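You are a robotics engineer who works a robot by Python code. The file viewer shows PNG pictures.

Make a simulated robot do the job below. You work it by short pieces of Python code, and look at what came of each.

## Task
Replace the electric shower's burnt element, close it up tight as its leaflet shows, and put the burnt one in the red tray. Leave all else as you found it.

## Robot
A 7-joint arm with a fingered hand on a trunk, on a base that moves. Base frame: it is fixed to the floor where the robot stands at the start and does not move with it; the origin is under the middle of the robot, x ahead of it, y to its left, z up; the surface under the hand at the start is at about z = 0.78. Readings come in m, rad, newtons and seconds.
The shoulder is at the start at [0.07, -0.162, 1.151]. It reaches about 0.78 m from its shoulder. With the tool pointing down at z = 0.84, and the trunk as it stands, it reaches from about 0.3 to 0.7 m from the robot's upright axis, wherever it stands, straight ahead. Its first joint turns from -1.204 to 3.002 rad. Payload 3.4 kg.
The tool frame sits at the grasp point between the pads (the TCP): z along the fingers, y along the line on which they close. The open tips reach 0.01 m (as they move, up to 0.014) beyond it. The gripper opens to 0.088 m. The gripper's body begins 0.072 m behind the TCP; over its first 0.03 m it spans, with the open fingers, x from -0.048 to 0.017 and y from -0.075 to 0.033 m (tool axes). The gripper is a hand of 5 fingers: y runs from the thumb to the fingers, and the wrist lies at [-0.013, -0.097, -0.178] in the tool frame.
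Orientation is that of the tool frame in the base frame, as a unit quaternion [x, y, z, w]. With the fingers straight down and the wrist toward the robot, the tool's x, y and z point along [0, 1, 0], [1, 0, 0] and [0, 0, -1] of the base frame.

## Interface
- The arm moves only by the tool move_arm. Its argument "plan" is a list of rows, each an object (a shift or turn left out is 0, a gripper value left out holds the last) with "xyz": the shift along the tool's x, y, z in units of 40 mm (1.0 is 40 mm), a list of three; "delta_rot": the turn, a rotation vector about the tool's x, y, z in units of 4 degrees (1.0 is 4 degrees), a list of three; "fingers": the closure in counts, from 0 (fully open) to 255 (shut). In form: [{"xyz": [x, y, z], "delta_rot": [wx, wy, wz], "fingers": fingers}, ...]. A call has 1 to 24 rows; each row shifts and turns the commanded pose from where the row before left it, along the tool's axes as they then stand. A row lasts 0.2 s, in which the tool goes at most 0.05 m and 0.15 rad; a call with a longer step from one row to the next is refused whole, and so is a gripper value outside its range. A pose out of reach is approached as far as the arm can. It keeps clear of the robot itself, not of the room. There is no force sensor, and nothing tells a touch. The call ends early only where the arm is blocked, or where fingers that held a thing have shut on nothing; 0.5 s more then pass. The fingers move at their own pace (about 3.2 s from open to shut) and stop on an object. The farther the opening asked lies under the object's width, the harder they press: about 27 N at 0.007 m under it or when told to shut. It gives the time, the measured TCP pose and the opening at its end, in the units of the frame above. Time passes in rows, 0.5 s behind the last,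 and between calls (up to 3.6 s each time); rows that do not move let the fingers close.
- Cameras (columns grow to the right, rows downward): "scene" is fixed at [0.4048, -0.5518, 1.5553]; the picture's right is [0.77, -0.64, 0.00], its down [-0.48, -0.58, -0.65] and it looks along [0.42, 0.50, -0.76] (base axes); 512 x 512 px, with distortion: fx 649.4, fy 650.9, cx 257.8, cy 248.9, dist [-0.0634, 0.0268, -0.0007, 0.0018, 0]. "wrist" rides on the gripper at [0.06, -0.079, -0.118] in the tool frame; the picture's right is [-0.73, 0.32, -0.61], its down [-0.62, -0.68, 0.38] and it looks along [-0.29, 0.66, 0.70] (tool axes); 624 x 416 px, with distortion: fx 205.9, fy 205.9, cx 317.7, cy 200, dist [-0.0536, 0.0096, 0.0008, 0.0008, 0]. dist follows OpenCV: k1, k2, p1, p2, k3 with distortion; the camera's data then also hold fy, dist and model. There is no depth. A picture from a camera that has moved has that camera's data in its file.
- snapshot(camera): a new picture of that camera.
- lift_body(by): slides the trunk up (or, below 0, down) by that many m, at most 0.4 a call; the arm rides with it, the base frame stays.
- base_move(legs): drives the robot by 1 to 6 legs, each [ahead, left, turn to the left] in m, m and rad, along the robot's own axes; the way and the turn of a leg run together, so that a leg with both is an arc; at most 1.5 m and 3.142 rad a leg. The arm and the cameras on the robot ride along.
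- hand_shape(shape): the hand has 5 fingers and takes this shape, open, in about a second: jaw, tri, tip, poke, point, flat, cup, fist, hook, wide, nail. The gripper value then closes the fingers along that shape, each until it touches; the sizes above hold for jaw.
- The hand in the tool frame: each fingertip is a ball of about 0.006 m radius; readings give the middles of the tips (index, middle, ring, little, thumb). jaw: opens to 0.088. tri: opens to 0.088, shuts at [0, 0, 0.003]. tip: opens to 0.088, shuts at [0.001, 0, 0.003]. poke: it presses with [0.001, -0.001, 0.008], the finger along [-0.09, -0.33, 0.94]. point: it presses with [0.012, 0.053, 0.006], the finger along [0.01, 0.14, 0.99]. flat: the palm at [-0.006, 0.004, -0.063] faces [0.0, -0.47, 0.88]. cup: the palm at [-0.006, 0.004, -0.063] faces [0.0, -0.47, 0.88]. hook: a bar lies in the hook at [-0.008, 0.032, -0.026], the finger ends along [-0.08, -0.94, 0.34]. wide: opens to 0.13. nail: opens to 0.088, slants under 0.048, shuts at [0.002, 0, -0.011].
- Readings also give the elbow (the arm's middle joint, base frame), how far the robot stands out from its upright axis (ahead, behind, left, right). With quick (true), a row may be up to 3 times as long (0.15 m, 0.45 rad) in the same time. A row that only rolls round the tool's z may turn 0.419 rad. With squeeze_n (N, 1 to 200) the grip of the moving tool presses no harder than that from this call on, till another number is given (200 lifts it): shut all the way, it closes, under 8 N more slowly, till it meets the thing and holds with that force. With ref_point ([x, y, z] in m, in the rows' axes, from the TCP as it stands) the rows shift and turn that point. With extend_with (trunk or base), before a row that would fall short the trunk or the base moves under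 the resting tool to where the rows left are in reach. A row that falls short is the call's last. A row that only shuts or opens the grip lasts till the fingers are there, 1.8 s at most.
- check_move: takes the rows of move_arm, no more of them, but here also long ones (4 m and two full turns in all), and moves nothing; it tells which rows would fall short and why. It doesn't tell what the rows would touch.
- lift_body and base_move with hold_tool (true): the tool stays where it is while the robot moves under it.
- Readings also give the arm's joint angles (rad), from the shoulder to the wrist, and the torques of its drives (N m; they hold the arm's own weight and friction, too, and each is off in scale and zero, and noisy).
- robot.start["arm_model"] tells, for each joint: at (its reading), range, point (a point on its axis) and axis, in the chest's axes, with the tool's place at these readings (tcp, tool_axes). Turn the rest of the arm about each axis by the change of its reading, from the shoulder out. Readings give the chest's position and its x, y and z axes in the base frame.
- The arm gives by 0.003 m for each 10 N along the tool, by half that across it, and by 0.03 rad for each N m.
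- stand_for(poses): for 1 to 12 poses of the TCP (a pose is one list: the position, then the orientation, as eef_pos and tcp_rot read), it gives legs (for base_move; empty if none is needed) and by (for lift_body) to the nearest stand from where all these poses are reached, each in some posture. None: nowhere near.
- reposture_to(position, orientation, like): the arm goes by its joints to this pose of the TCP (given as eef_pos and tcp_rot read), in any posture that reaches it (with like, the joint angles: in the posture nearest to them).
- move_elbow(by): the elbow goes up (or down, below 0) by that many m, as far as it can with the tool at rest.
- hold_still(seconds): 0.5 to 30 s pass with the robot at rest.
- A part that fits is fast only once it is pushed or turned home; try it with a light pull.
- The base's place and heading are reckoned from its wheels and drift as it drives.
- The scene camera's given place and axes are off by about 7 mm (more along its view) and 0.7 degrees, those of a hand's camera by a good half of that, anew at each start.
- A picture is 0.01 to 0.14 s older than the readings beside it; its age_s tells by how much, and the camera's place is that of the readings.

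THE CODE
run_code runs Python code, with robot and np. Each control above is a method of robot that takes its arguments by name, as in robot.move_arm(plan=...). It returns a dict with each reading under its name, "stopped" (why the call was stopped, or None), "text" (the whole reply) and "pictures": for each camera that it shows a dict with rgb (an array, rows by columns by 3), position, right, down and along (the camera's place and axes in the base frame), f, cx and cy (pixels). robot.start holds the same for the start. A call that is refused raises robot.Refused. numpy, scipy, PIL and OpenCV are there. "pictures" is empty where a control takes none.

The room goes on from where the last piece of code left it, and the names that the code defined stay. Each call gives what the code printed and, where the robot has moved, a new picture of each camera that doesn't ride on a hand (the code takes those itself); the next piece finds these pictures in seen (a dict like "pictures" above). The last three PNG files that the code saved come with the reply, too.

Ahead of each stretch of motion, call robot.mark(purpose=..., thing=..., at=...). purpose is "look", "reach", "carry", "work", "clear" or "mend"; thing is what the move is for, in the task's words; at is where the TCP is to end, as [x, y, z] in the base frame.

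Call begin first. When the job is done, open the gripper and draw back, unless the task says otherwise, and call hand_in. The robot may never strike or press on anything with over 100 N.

Request:
begin()

```text
The code runs in /workdir/runs/start0.
time_s: 0.0
eef_pos: [0.5221, -0.168, 1.0478]
tcp_rot: [0.707, 0.707, 0.001, 0.0]
finger_gap: 0.0876
shape: jaw
fingertips: [[0.0047, 0.0484, 0.0026], [-0.009, 0.0497, 0.0028], [-0.0228, 0.05, 0.0004], [-0.0365, 0.0479, -0.0154], [0.0005, -0.0507, 0.0011]]
joint angles: [1.703, 0.925, -1.47, 1.981, 1.164, -1.412, 1.072]
joint torques: [11.3, -0.11, 5.05, -0.5, -0.3, 0.26, -0.11]
elbow: [0.2762, -0.3923, 1.1824]
trunk travel left (down, up): [-0.637, 0.303]
robot x, y, heading: [0.0027, 0.0008, -0.0]
stands out: [0.586, 0.261, 0.261, 0.458]
chest position: [0.001, -0.0025, 1.1515]
chest axes: [[1.0, 0.0, -0.0008], [0.0, 1.0, 0.0018], [0.0008, -0.0018, 1.0]]
at 0 s; pictures: scene
```

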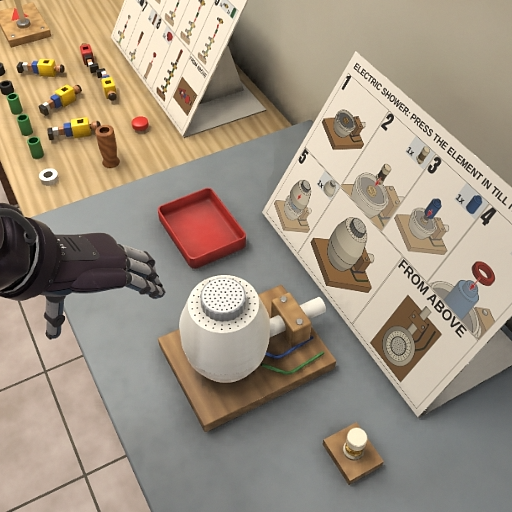

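```python
import numpy as np, cv2
from PIL import Image
print(robot.start.keys())
print(robot.start['text'])
print(robot.start['arm_model'])
s=robot.snapshot(camera='scene'); w=robot.snapshot(camera='wrist')
print(s['text'])
P=s['pictures']['scene']; W=w['pictures']['wrist']
print({k:v for k,v in P.items() if k!='rgb'})
print({k:v for k,v in W.items() if k!='rgb'})
Image.fromarray(P['rgb']).resize((1536,1536),Image.LANCZOS).save('s.png')
Image.fromarray(W['rgb']).resize((1248,832),Image.LANCZOS).save('w.png')
```

```text
dict_keys(['stopped', 'text', 'time_s', 'eef_pos', 'tcp_rot', 'finger_gap', 'shape', 'fingertips', 'joint angles', 'joint torques', 'elbow', 'trunk travel left (down, up)', 'robot x, y, heading', 'stands out', 'chest position', 'chest axes', 'pictures', 'arm_model'])
time_s: 0.0
eef_pos: [0.5221, -0.168, 1.0478]
tcp_rot: [0.707, 0.707, 0.001, 0.0]
finger_gap: 0.0876
shape: jaw
fingertips: [[0.0047, 0.0484, 0.0026], [-0.009, 0.0497, 0.0028], [-0.0228, 0.05, 0.0004], [-0.0365, 0.0479, -0.0154], [0.0005, -0.0507, 0.0011]]
joint angles: [1.703, 0.925, -1.47, 1.981, 1.164, -1.412, 1.072]
joint torques: [11.3, -0.11, 5.05, -0.5, -0.3, 0.26, -0.11]
elbow: [0.2762, -0.3923, 1.1824]
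trunk travel left (down, up): [-0.637, 0.303]
robot x, y, heading: [0.0027, 0.0008, -0.0]
stands out: [0.586, 0.261, 0.261, 0.458]
chest position: [0.001, -0.0025, 1.1515]
chest axes: [[1.0, 0.0, -0.0008], [0.0, 1.0, 0.0018], [0.0008, -0.0018, 1.0]]
{'at': [1.70431, 0.92555, -1.46939, 1.98043, 1.16379, -1.4118, 1.07181], 'range': [[-1.15192, 2.96706], [-0.40143, 2.56563], [-2.56563, 2.56563], [0.03491, 2.51327], [-2.86234, 2.86234], [-1.41372, 1.41372], [-3.00197, 3.00197]], 'point': [[0.0691, -0.093, 0.0002], [0.0691, -0.1596, 0.0003], [0.1243, -0.2336, 0.0079], [0.2753, -0.3893, 0.0315], [0.3392, -0.3309, 0.049], [0.4231, -0.177, 0.0767], [0.4562, -0.1771, 0.0328]], 'axis': [[0.0, -1.0, 0.0018], [0.1339, -0.0018, -0.991], [0.596, -0.7988, 0.082], [-0.2133, -0.0591, 0.9752], [0.4727, 0.8673, 0.1559], [0.7008, -0.4773, 0.5302], [0.6024, -0.0022, -0.7982]], 'slides': [False, False, False, False, False, False, False], 'tcp': [0.5201, -0.1649, -0.1011], 'tool_axes': [[0.0002, 1.0, -0.0027], [1.0, -0.0002, 0.0008], [0.0008, -0.0027, -1.0]]}
taken
{'position': array([ 0.4048, -0.5518,  1.5553]), 'right': array([ 0.7691, -0.6391,  0.    ]), 'down': array([-0.4836, -0.582 , -0.6537]), 'along': array([ 0.4178,  0.5028, -0.7567]), 'f': 649.4, 'cx': 257.8, 'cy': 248.9, 'fy': 650.9, 'dist': array([-0.0634,  0.0268, -0.0007,  0.0018,  0.    ]), 'model': 'radial', 'age_s': 0.112}
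{'position': array([ 0.4428, -0.1094,  1.1664]), 'right': array([ 0.3218, -0.7267,  0.6069]), 'down': array([-0.6823, -0.6224, -0.3835]), 'along': array([ 0.6564, -0.2907, -0.6961]), 'f': 205.9, 'cx': 317.7, 'cy': 200.0, 'fy': 205.9, 'dist': array([-0.0536,  0.0096,  0.0008,  0.0008,  0.    ]), 'model': 'radial', 'age_s': 0.047}
at 0 s; pictures: s.png, w.png
```

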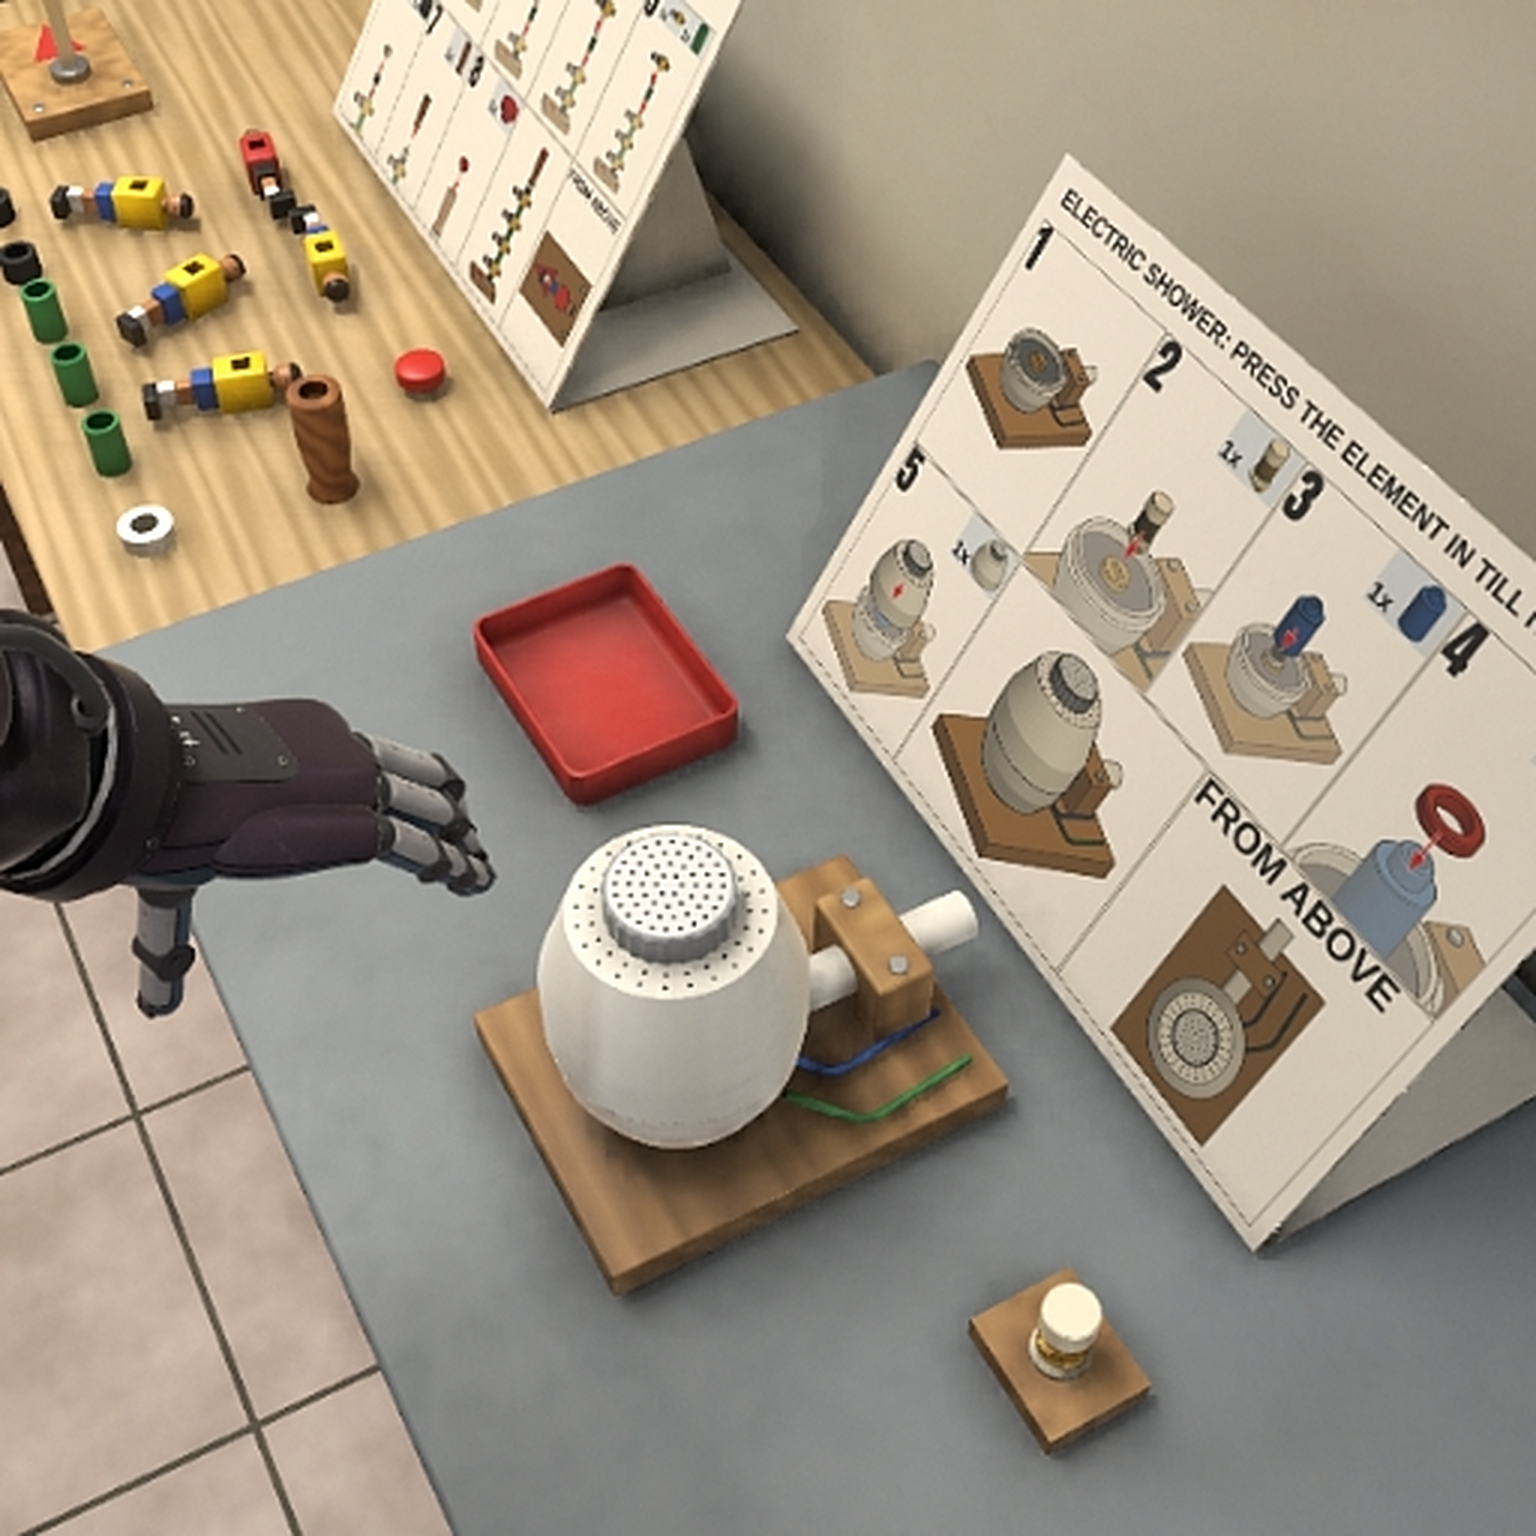

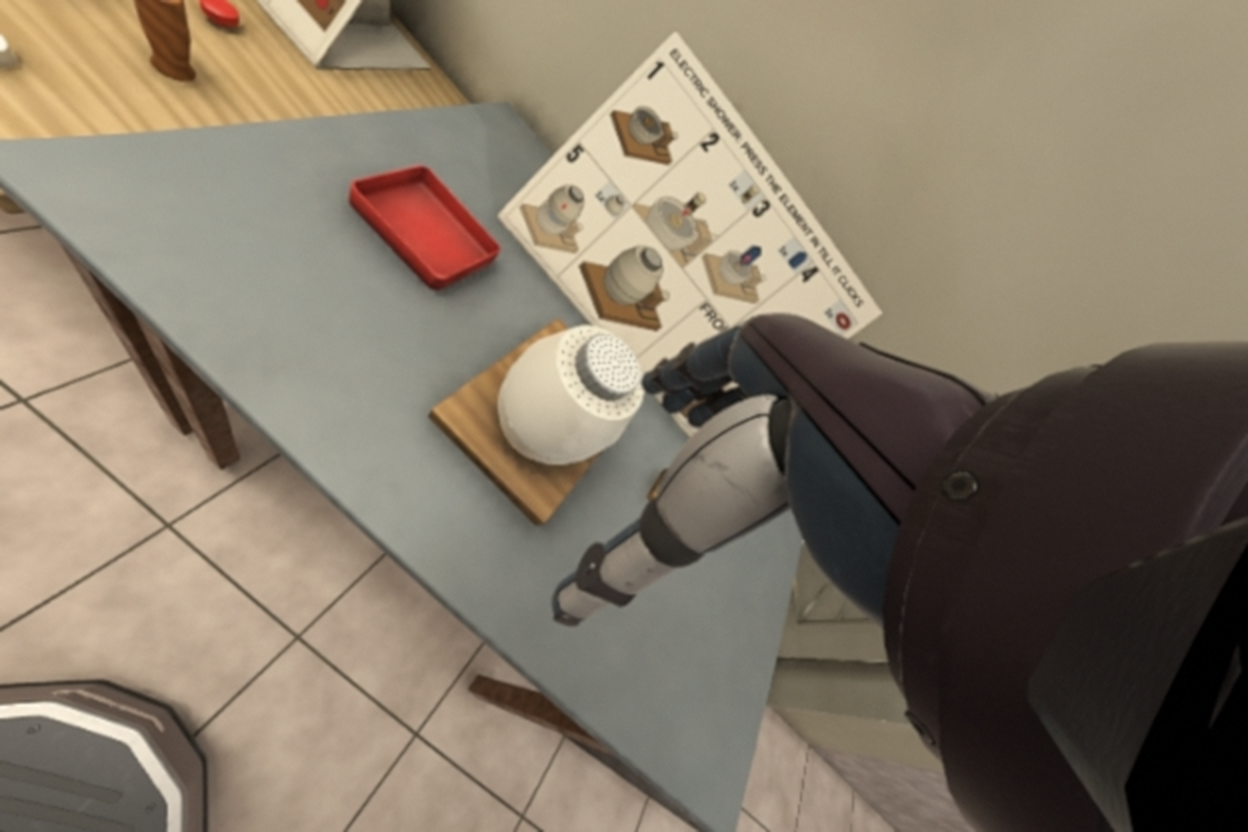

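```python
def snap(cam,n=1):
    ps=[robot.snapshot(camera=cam)['pictures'][cam] for _ in range(n)]
    p=dict(ps[-1]); p['rgb']=np.mean([q['rgb'].astype(float) for q in ps],0).round().astype(np.uint8)
    return p
S0=snap('scene',8); W0=snap('wrist',8)
def crop(p,box,k,name):
    im=Image.fromarray(p['rgb']).crop(box); im=im.resize((im.width*k,im.height*k),Image.BICUBIC); im.save(name)
src=np.float32([[1066,153],[787,637],[1256,1250],[1536,1536]])/3
crop(S0,(255,40,512,420),4,'a.png')
crop(S0,(262,140,382,300),9,'b.png')
crop(S0,(150,260,400,500),6,'c.png')
```

```text
at 0 s; pictures: a.png, b.png, c.png
```

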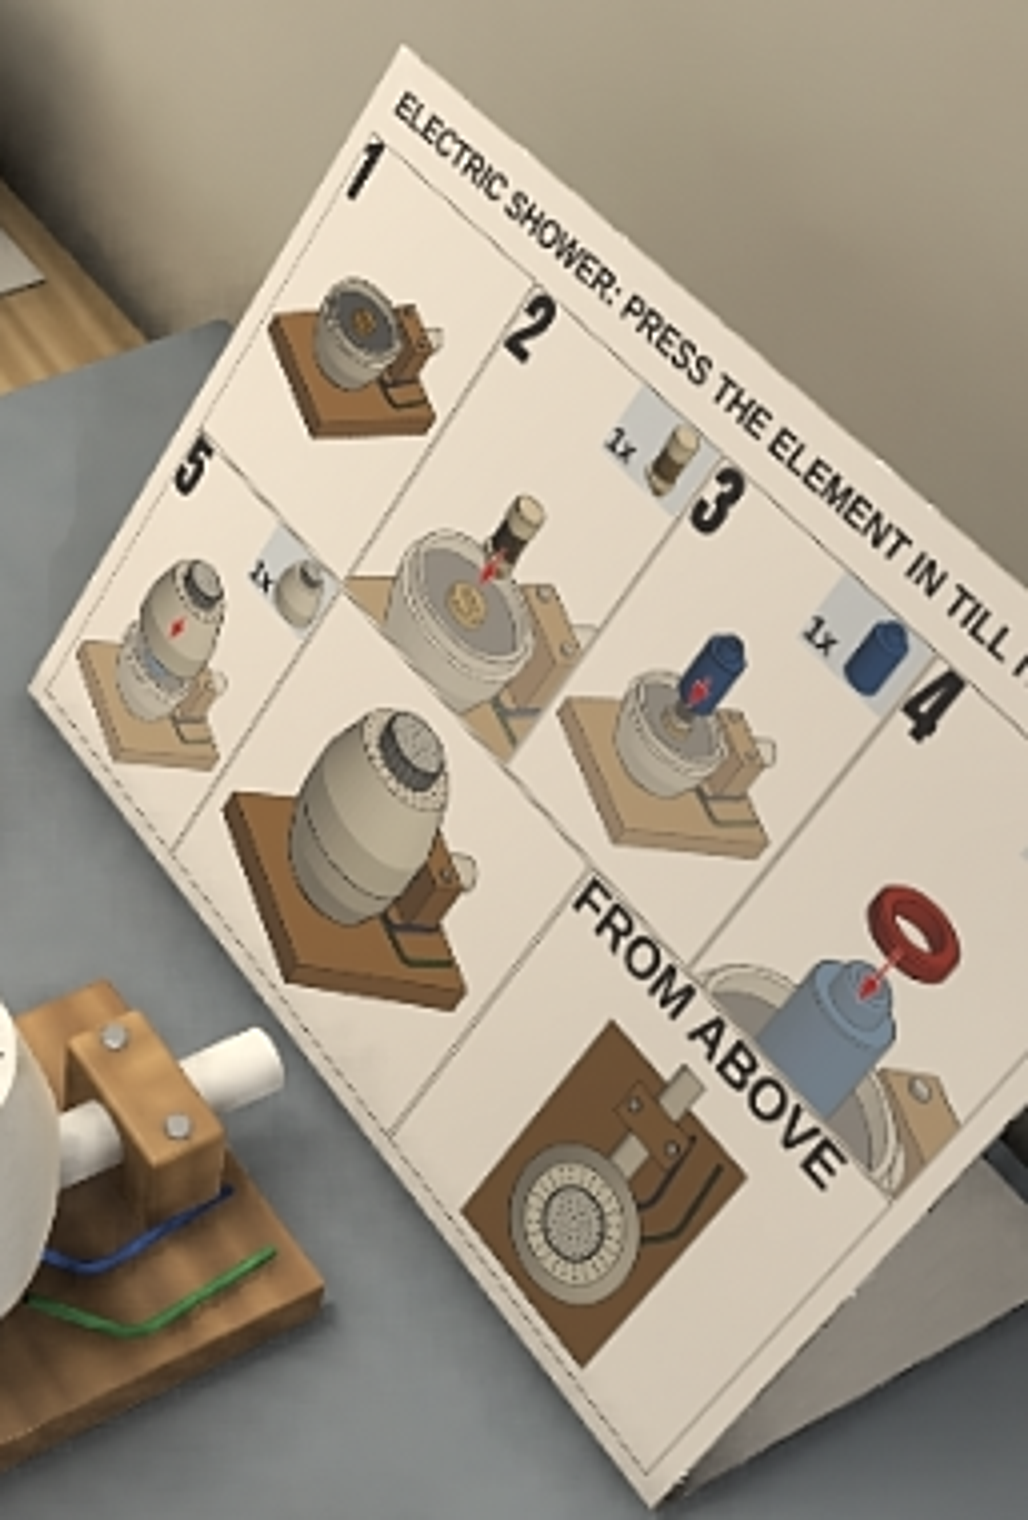

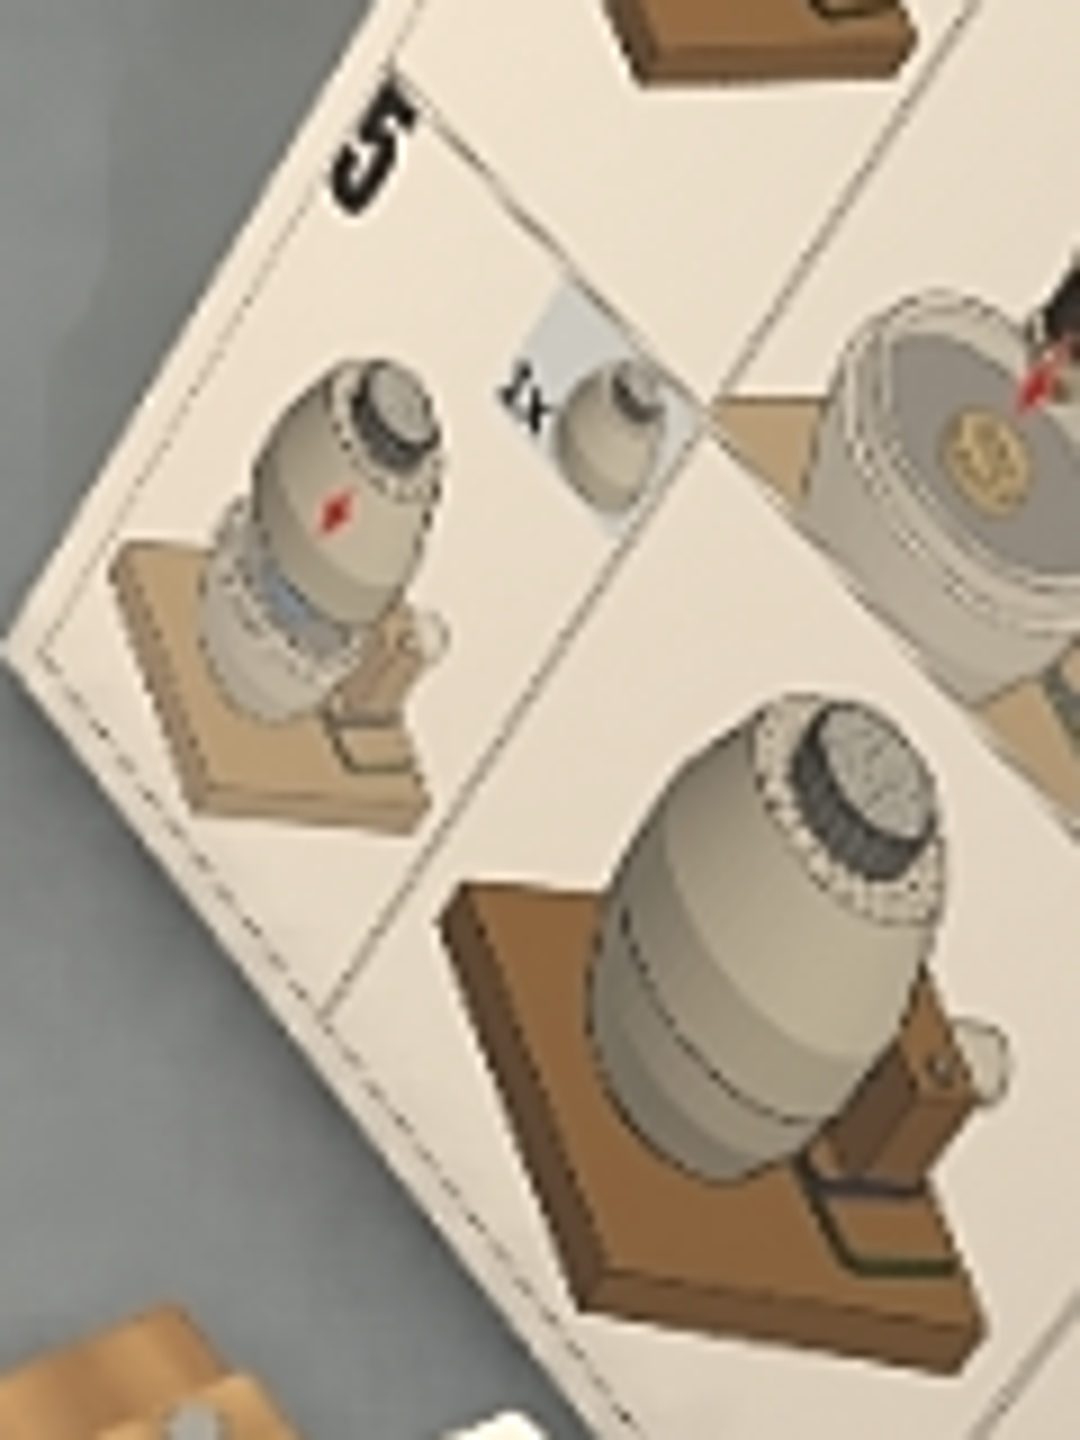

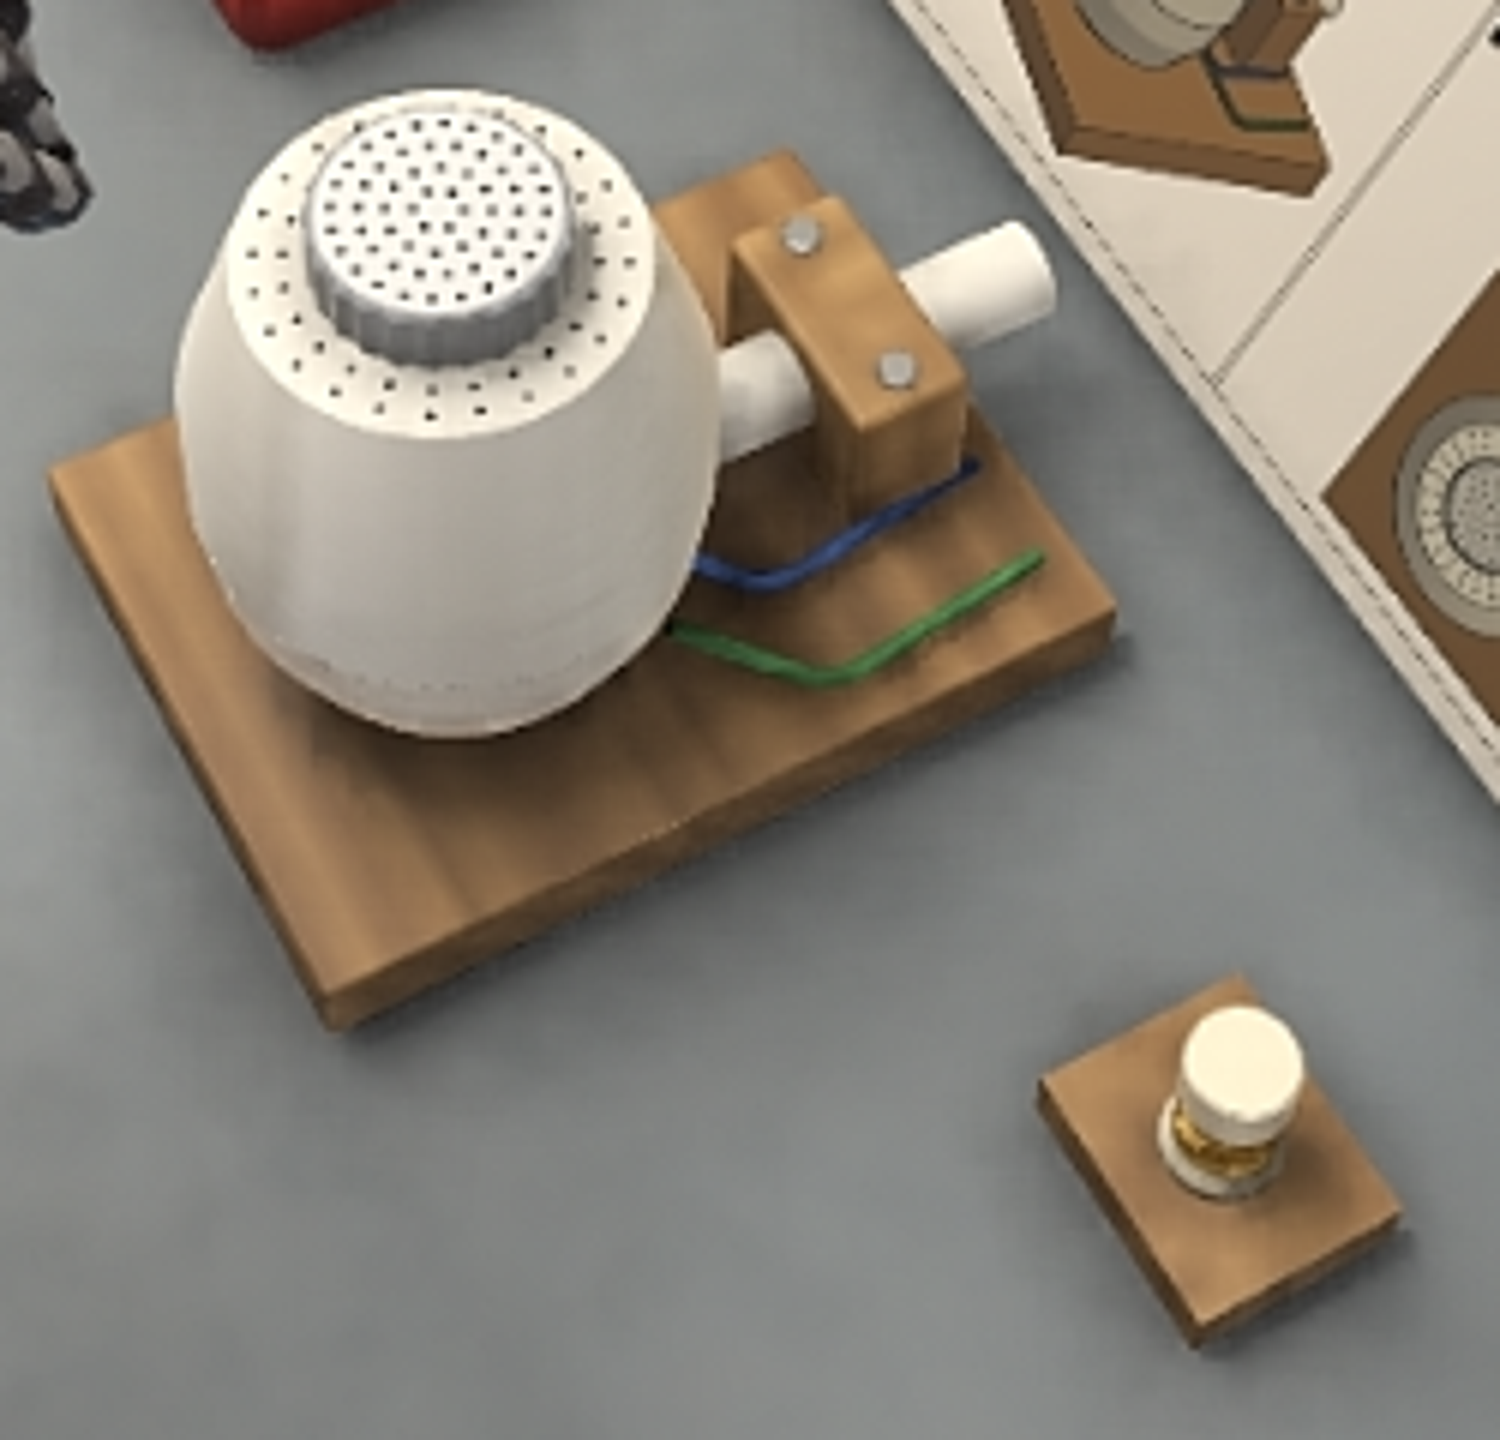

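```python
from scipy.spatial.transform import Rotation as R
from scipy.optimize import least_squares
def KD(p): return np.array([[p['f'],0,p['cx']],[0,p['fy'],p['cy']],[0,0,1.]]),np.array(p['dist'],float)
def Rc(p):
    M=np.array([p['right'],p['down'],p['along']]).T
    u,_,v=np.linalg.svd(M); return u@v
def ray(p,uv):
    K,D=KD(p)
    x=cv2.undistortPointsIter(np.array([[uv]],float),K,D,None,None,(3,100,1e-9))[0,0]
    d=Rc(p)@np.array([x[0],x[1],1]); return np.array(p['position'],float),d/np.linalg.norm(d)
def proj(p,X):
    K,D=KD(p); X=np.atleast_2d(np.array(X,float)); c=(X-p['position'])@Rc(p)
    return cv2.projectPoints(c,np.zeros(3),np.zeros(3),K,D)[0][:,0]
def onz(p,uv,z):
    o,d=ray(p,uv); return o+d*(z-o[2])/d[2]
def tri(*obs):
    A=np.zeros((3,3));b=np.zeros(3);rs=[ray(p,uv) for p,uv in obs]
    for o,d in rs:
        M=np.eye(3)-np.outer(d,d);A+=M;b+=M@o
    X=np.linalg.solve(A,b); return X,[round(float(np.linalg.norm(np.cross(X-o,d))),4) for o,d in rs]
def un(box,k,xy): return (box[0]+(xy[0]+.5)/k-.5, box[1]+(xy[1]+.5)/k-.5)
np.set_printoptions(precision=4,suppress=True)
crop(W0,(200,140,360,280),9,'a.png')
crop(W0,(160,60,280,160),9,'b.png')
crop(S0,(335,130,450,240),12,'c.png')
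```

```text
at 0 s; pictures: a.png, b.png, c.png
```

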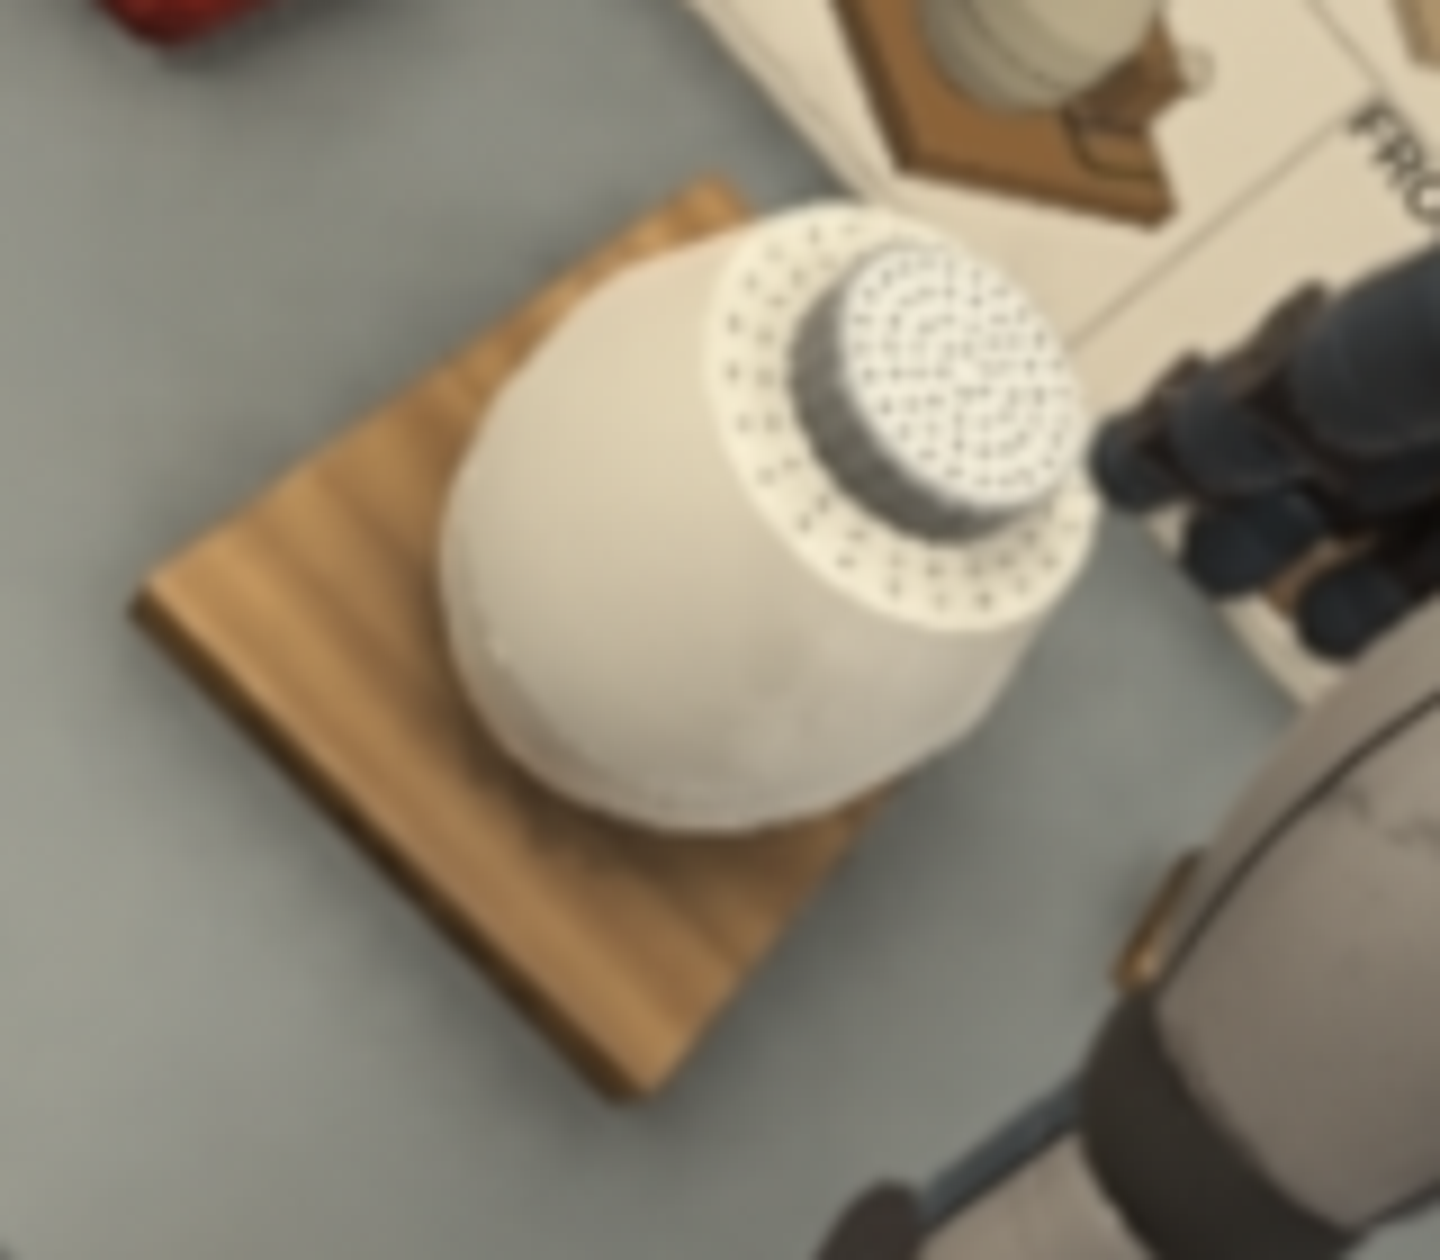

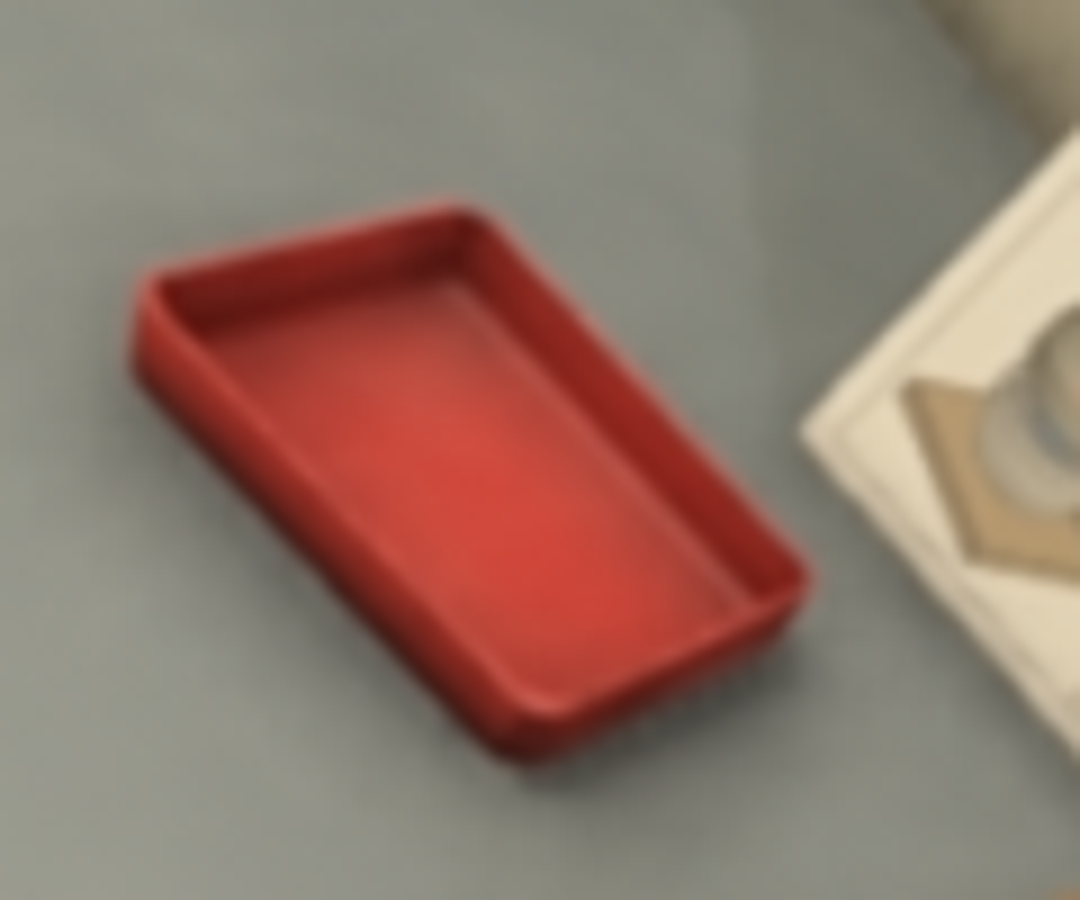

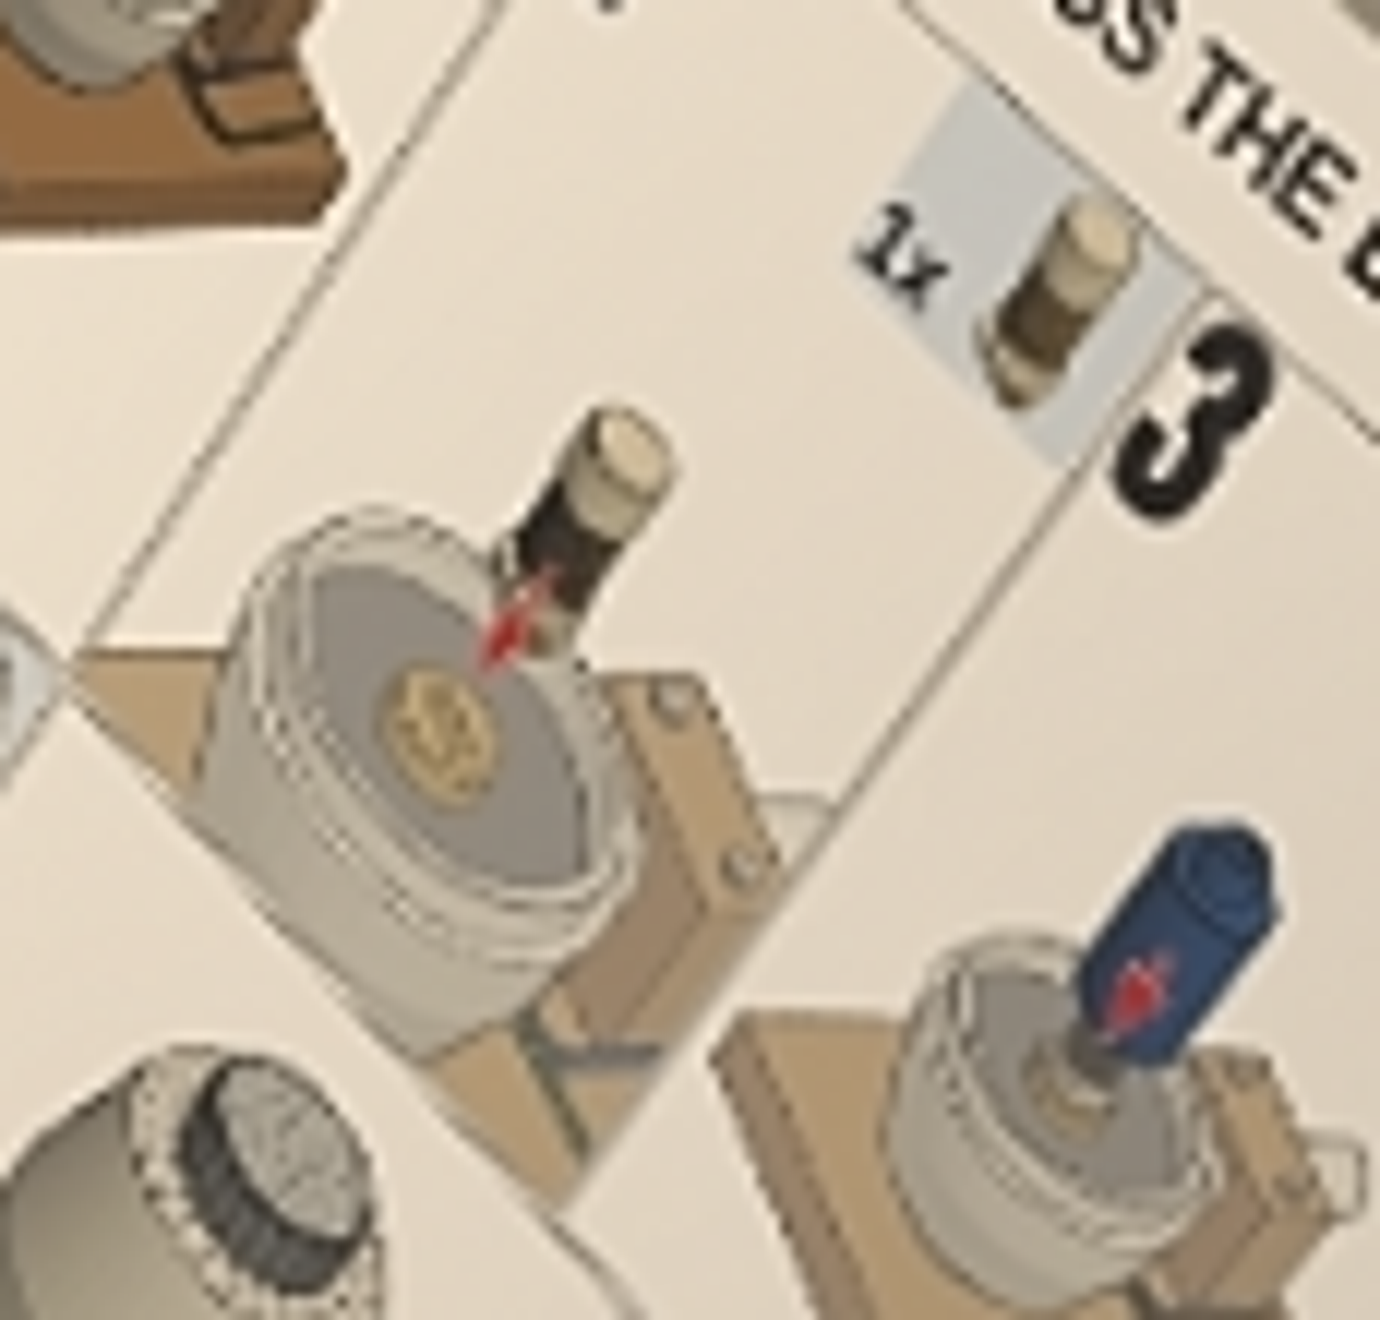

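```python
sb=(150,260);wb=(200,140)
C={'bNL':(un(sb,6,(48,472)),un(wb,9,(141,588))),
'bNR':(un(sb,6,(330,1000)),un(wb,9,(650,1096))),
'bFL':(un(sb,6,(787,148)),un(wb,9,(715,172))),
'knob':(un(sb,6,(440,210)),un(wb,9,(962,372))),
'leafBL':(un((255,40),4,(28,688)),un((160,60),9,(798,432))),
'leafTL':(un((255,40),4,(403,43)),un((0,0),2,(676,31))),
'trayA':(un((0,0),3,(476,624)),un((160,60),9,(145,275))),
'trayB':(un((0,0),3,(629,564)),un((160,60),9,(470,200))),
'trayC':(un((0,0),3,(739,710)),un((160,60),9,(815,580))),
'trayD':(un((0,0),3,(578,779)),un((160,60),9,(535,710))),
'leaf2':(un((0,0),3,(553,410)),un((0,0),2,(316,66))),
}
for k,(a,b) in C.items(): print(k,*tri((S0,a),(W0,b)))
def tool(r): return np.array(r['eef_pos']),R.from_quat(r['tcp_rot']).as_matrix()
p,M=tool(robot.start)
tips=p+np.array(robot.start['fingertips'])@M.T
print(proj(S0,tips)*3+1, proj(W0,tips)*2)
for uv in [(1040,1085),(1238,972),(1403,1210),(1203,1325)]: print(onz(S0,un(sb,6,uv),0.795))
for uv in [(48,472),(330,1000),(1117,607),(787,148)]: print(onz(S0,un(sb,6,uv),0.797))
```

```text
bNL [ 0.6123 -0.0879  0.8038] [0.0016, 0.0016]
bNR [ 0.5866 -0.2312  0.7998] [0.0028, 0.0028]
bFL [ 0.8044 -0.1241  0.8026] [0.0018, 0.0018]
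knob [ 0.6674 -0.172   0.9428] [0.0014, 0.0014]
leafBL [0.8845 0.0157 0.7899] [0.0009, 0.0009]
leafTL [ 1.0336 -0.0124  1.0433] [0.0007, 0.0007]
trayA [0.747  0.1087 0.817 ] [0.0017, 0.0017]
trayB [0.84   0.0975 0.8118] [0.0015, 0.0015]
trayC [ 0.82   -0.0238  0.8106] [0.0019, 0.0019]
trayD [ 0.73   -0.0068  0.8083] [0.0018, 0.0018]
leaf2 [0.9367 0.3179 0.7293] [0.0007, 0.0007]
[[413.6852 828.9632]
 [439.5342 852.396 ]
 [462.5809 873.2459]
 [475.0575 873.174 ]
 [155.1797 992.4634]] [[650.5188 384.0123]
 [672.4522 401.2784]
 [696.8166 417.3385]
 [741.821  426.9423]
 [563.0431 613.3164]]
[ 0.6865 -0.3389  0.795 ]
[ 0.7359 -0.3473  0.795 ]
[ 0.7243 -0.4057  0.795 ]
[ 0.6765 -0.3966  0.795 ]
[ 0.6126 -0.0847  0.797 ]
[ 0.5845 -0.2309  0.797 ]
[ 0.7772 -0.2678  0.797 ]
[ 0.8056 -0.1224  0.797 ]
at 0 s; pictures: none, as the robot has not moved
```

```python
for uv in [(200,945),(455,1535),(95,650),(930,360)]: print('table',onz(S0,un((0,0),3,uv),0.78))
for uv in [(0,185),(700,830),(740,830),(800,545),(225,465),(185,432)]: print('table w',onz(W0,un((0,0),2,uv),0.78),onz(W0,un((0,0),2,uv),0.0))
print('leg',onz(W0,(237,342),0.0))
print('leaf',onz(S0,un((0,0),3,(1256,1250)),0.785))
def Rz(deg): return R.from_euler('z',deg,degrees=True).as_matrix()
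M0=np.array([[0,1,0],[1,0,0],[0,0,-1.]]).T
def ori(yaw): return Rz(yaw)@M0
def pose(p,M): return list(map(float,p))+list(map(float,R.from_matrix(M).as_quat()))
poses=[pose([0.667,-0.172,0.93],ori(y)) for y in (-45,0,45,90,135)]+[pose([0.785,0.045,0.83],ori(20)),pose([0.70,-0.37,0.83],ori(0)),pose([0.667,-0.172,1.04],ori(45)),pose([0.62,0.03,0.86],ori(45))]
print(robot.stand_for(poses=poses))
AM=robot.start['arm_model']
at=np.array(AM['at']);rng=np.array(AM['range']);pts=np.array(AM['point']);axs=np.array(AM['axis'])
def fk(q):
    Rm=np.eye(3);t=np.zeros(3);P=[]
    for i in range(7):
        P.append(Rm@pts[i]+t)
        Ri=R.from_rotvec(axs[i]/np.linalg.norm(axs[i])*(q[i]-at[i])).as_matrix()
        t=t+Rm@(pts[i]-Ri@pts[i]);Rm=Rm@Ri
    return Rm@np.array(AM['tcp'])+t, Rm@np.array(AM['tool_axes']).T, np.array(P)
print(fk(at))
print(robot.check_move(plan=[{'xyz':[0,0,2.5]}]+[{'delta_rot':[0,0,-4]}]*14)['text'])
print(robot.check_move(plan=[{'xyz':[0,0,2.5]}]+[{'delta_rot':[0,0,4]}]*14)['text'])
```

```text
table [0.5366 0.0447 0.78  ]
table [ 0.4747 -0.2705  0.78  ]
table [0.5884 0.2592 0.78  ]
table [1.1169 0.1503 0.78  ]
table w [0.5735 0.222  0.78  ] [0.8375 0.891  0.    ]
table w [ 0.428  -0.5237  0.78  ] [ 0.398  -1.3599  0.    ]
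table w [ 0.44   -0.5808  0.78  ] [ 0.4342 -1.5325  0.    ]
table w [ 0.8005 -0.6391  0.78  ] [ 1.5226 -1.7084  0.    ]
table w [ 0.4999 -0.0067  0.78  ] [0.6151 0.2005 0.    ]
table w [0.5043 0.0266 0.78  ] [0.6285 0.3011 0.    ]
leg [ 0.482  -0.5309  0.    ]
leaf [ 0.8072 -0.3913  0.785 ]
{'stopped': None, 'text': 'legs: [[0.225, 0.0, 0.0]]\nby: 0.0', 'legs': [[0.225, 0.0, 0.0]], 'by': 0.0, 'pictures': {}}
(array([ 0.5201, -0.1649, -0.1011]), array([[ 0.0002,  1.    ,  0.0008],
       [ 1.    , -0.0002, -0.0027],
       [-0.0027,  0.0008, -1.    ]]), array([[ 0.0691, -0.093 ,  0.0002],
       [ 0.0691, -0.1596,  0.0003],
       [ 0.1243, -0.2336,  0.0079],
       [ 0.2753, -0.3893,  0.0315],
       [ 0.3392, -0.3309,  0.049 ],
       [ 0.4231, -0.177 ,  0.0767],
       [ 0.4562, -0.1771,  0.0328]]))
would fall short: row 10, 11, 12, 13, 14, 15 (row 10: joint 5, 6 at its end (1 is at the shoulder); short by 0.003 m and 0.297 rad; the last pose is in reach with the trunk moved by 0.1 m; with extend_with the robot looks for a place from which the rows are in reach)
fingertips at the last pose, as now bent (base frame): [[0.489, -0.205, 0.947], [0.479, -0.196, 0.946], [0.469, -0.186, 0.949], [0.461, -0.175, 0.965], [0.557, -0.133, 0.948]]
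would fall short: row 8, 9, 10, 11, 12, 13, 14, 15 (row 8: joint 3, 6 at its end (1 is at the shoulder); short by 0.002 m and 0.227 rad; no clear posture reaches the last pose from here; it does with the base 0.1 m ahead and 0.0 to the left; it does with the tool turned by [-0.175, -0.192, 0.0] rad about the base axes; with extend_with the robot looks for a place from which the rows are in reach)
fingertips at the last pose, as now bent (base frame): [[0.482, -0.137, 0.947], [0.491, -0.126, 0.946], [0.501, -0.116, 0.949], [0.511, -0.108, 0.965], [0.557, -0.202, 0.948]]
at 0 s; pictures: scene
```

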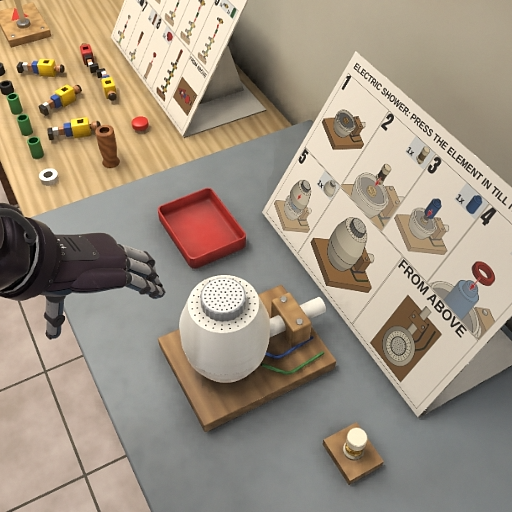

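```python
def ik(p,M,chest,q0,w=0.02):
    def f(q):
        t,Rm,_=fk(q)
        return np.r_[(t+chest-p)*10,R.from_matrix(Rm@M.T).as_rotvec()*2,w*(q-q0)]
    lo=rng[:,0]+0.03;hi=rng[:,1]-0.03
    s=least_squares(f,np.clip(q0,lo+1e-4,hi-1e-4),bounds=(lo,hi),max_nfev=40)
    return s.x,np.linalg.norm(s.fun[:6])
sh=pts[1];wr=pts[5]
wt=np.array(AM['tool_axes'])@(wr-np.array(AM['tcp']));print(wt)
for q4 in (0.035,0.3,0.6,1,1.5,2,2.5):
    q=at.copy();q[3]=q4;print(q4,np.linalg.norm(fk(q)[2][5]-sh))
cam=np.array(S0['position'])
def segd(a,b,c,d):
    s=np.linspace(0,1,20)[:,None];A=a+s*(b-a);B=c+np.linspace(0,1,60)[:,None]*(d-c)
    return np.min(np.linalg.norm(A[:,None]-B[None],axis=2))
import time
t0=time.time()
K0=np.array([0.667,-0.172,0.93])
for ch in ([0.2,0,1.15],[0.2,0,1.25],[0.2,0.08,1.15],[0.2,0.08,1.25],[0.22,0.08,1.33],[0.22,0.0,1.33]):
    ch=np.array(ch);print(ch)
    qs,_=ik(K0,ori(20),ch,at)
    for sg in (1,-1):
        q=qs.copy();out=[]
        for y in range(20,20+sg*181,sg*20):
            q,e=ik(K0,ori(y),ch,q)
            if e>0.01:break
            Pj=fk(q)[2]+ch
            out.append((y,round(q[5],2),round(min(segd(Pj[3],Pj[5],cam,K0),segd(Pj[1],Pj[3],cam,K0)),2)))
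        print('  ',[(a,float(b),float(c)) for a,b,c in out])
print(time.time()-t0)
```

```text
[-0.0126 -0.0969 -0.1778]
0.035 0.5708918447704001
0.3 0.5721514897879908
0.6 0.5615635286242372
1 0.5280600253480346
1.5 0.4571095387323729
2 0.3582495983154179
2.5 0.238251065835336
[0.2  0.   1.15]
   [(20, -1.02, 0.05), (40, -0.85, 0.02), (60, -0.89, 0.01), (80, -1.07, 0.03), (100, -1.3, 0.04), (120, -1.38, 0.03), (140, -1.38, 0.03)]
   [(20, -1.02, 0.05), (0, -1.29, 0.06), (-20, -1.38, 0.06), (-40, -1.38, 0.04), (-60, -1.38, 0.08), (-80, -1.38, 0.12)]
[0.2  0.   1.25]
   [(20, -0.84, 0.05), (40, -0.6, 0.02), (60, -0.64, 0.01), (80, -0.87, 0.02), (100, -1.13, 0.02), (120, -1.37, 0.01), (140, -1.38, 0.03), (160, -1.38, 0.1)]
   [(20, -0.84, 0.05), (0, -1.15, 0.07), (-20, -1.38, 0.06), (-40, -1.38, 0.04), (-60, -1.38, 0.09), (-80, -1.38, 0.12), (-100, -1.38, 0.14)]
[0.2  0.08 1.15]
   [(20, -0.88, 0.06), (40, -0.82, 0.03), (60, -0.95, 0.0), (80, -1.17, 0.01), (100, -1.38, 0.01), (120, -1.38, 0.03)]
   [(20, -0.88, 0.06), (0, -1.1, 0.08), (-20, -1.38, 0.1), (-40, -1.38, 0.09), (-60, -1.38, 0.1), (-80, -1.38, 0.13)]
[0.2  0.08 1.25]
   [(20, -0.64, 0.06), (40, -0.55, 0.03), (60, -0.73, 0.01), (80, -0.99, 0.01), (100, -1.26, 0.01), (120, -1.38, 0.03), (140, -1.38, 0.09)]
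   [(20, -0.64, 0.06), (0, -0.91, 0.09), (-20, -1.22, 0.1), (-40, -1.38, 0.09), (-60, -1.38, 0.09), (-80, -1.38, 0.13), (-100, -1.38, 0.15), (-120, -1.38, 0.17)]
[0.22 0.08 1.33]
   [(20, -0.5, 0.06), (40, -0.3, 0.03), (60, -0.56, 0.02), (80, -0.86, 0.01), (100, -1.13, 0.02), (120, -1.36, 0.04), (140, -1.38, 0.09), (160, -1.38, 0.13), (180, -1.38, 0.16)]
   [(20, -0.5, 0.06), (0, -0.81, 0.09), (-20, -1.13, 0.1), (-40, -1.38, 0.09), (-60, -1.38, 0.1), (-80, -1.38, 0.13), (-100, -1.38, 0.15)]
[0.22 0.   1.33]
   [(20, -0.73, 0.05), (40, -0.4, 0.02), (60, -0.43, 0.0), (80, -0.71, 0.01), (100, -0.98, 0.01), (120, -1.23, 0.01), (140, -1.38, 0.03), (160, -1.38, 0.08), (180, -1.38, 0.13), (200, -1.38, 0.15)]
   [(20, -0.73, 0.05), (0, -1.05, 0.06), (-20, -1.36, 0.07), (-40, -1.38, 0.05), (-60, -1.38, 0.11), (-80, -1.38, 0.13)]
1.6937661170959473
at 0 s; pictures: none, as the robot has not moved
```

```python
robot.mark(purpose='reach',thing="electric shower's cover",at=[0.72,-0.07,1.05])
r=robot.base_move(legs=[[0.2,0.1,0.0]]);print(r['text'])
W1=snap('wrist',6);S1=snap('scene',6);r1=r
r=robot.lift_body(by=0.1,hold_tool=True);print(r['text'])
W2=snap('wrist',6);S2=snap('scene',6);r2=r
crop(W2,(0,0,624,416),2,'w.png')
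```

```text
time_s: 1.8
eef_pos: [0.7194, -0.0696, 1.0498]
tcp_rot: [0.707, 0.707, 0.002, 0.0]
finger_gap: 0.0876
shape: jaw
fingertips: [[0.0047, 0.0484, 0.0026], [-0.009, 0.0497, 0.0028], [-0.0228, 0.05, 0.0004], [-0.0365, 0.0479, -0.0154], [0.0005, -0.0507, 0.0011]]
joint angles: [1.705, 0.93, -1.468, 1.984, 1.166, -1.412, 1.072]
joint torques: [10.76, -1.13, 4.84, -0.86, -0.42, 0.35, -0.12]
elbow: [0.4773, -0.2885, 1.1824]
trunk travel left (down, up): [-0.637, 0.303]
robot x, y, heading: [0.2014, 0.1018, 0.004]
stands out: [0.583, 0.261, 0.261, 0.46]
chest position: [0.1981, 0.0968, 1.1502]
chest axes: [[1.0, 0.0009, 0.0008], [-0.001, 1.0, 0.0026], [-0.0008, -0.0026, 1.0]]
time_s: 4.0
eef_pos: [0.7227, -0.0683, 1.0476]
tcp_rot: [0.707, 0.707, 0.0, -0.001]
finger_gap: 0.0876
shape: jaw
fingertips: [[0.0047, 0.0484, 0.0026], [-0.009, 0.0497, 0.0028], [-0.0228, 0.05, 0.0004], [-0.0365, 0.0479, -0.0154], [0.0005, -0.0507, 0.0011]]
joint angles: [1.508, 0.946, -1.566, 2.016, 0.93, -1.257, 1.175]
joint torques: [11.24, 0.64, 5.27, 0.15, -0.32, 0.19, 0.01]
elbow: [0.4722, -0.2951, 1.2323]
trunk travel left (down, up): [-0.737, 0.203]
robot x, y, heading: [0.2015, 0.1018, 0.004]
stands out: [0.585, 0.261, 0.261, 0.46]
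chest position: [0.2011, 0.0985, 1.247]
chest axes: [[1.0, 0.001, -0.0009], [-0.001, 1.0, 0.0019], [0.0009, -0.0019, 1.0]]
at 4 s; pictures: scene, w.png
```

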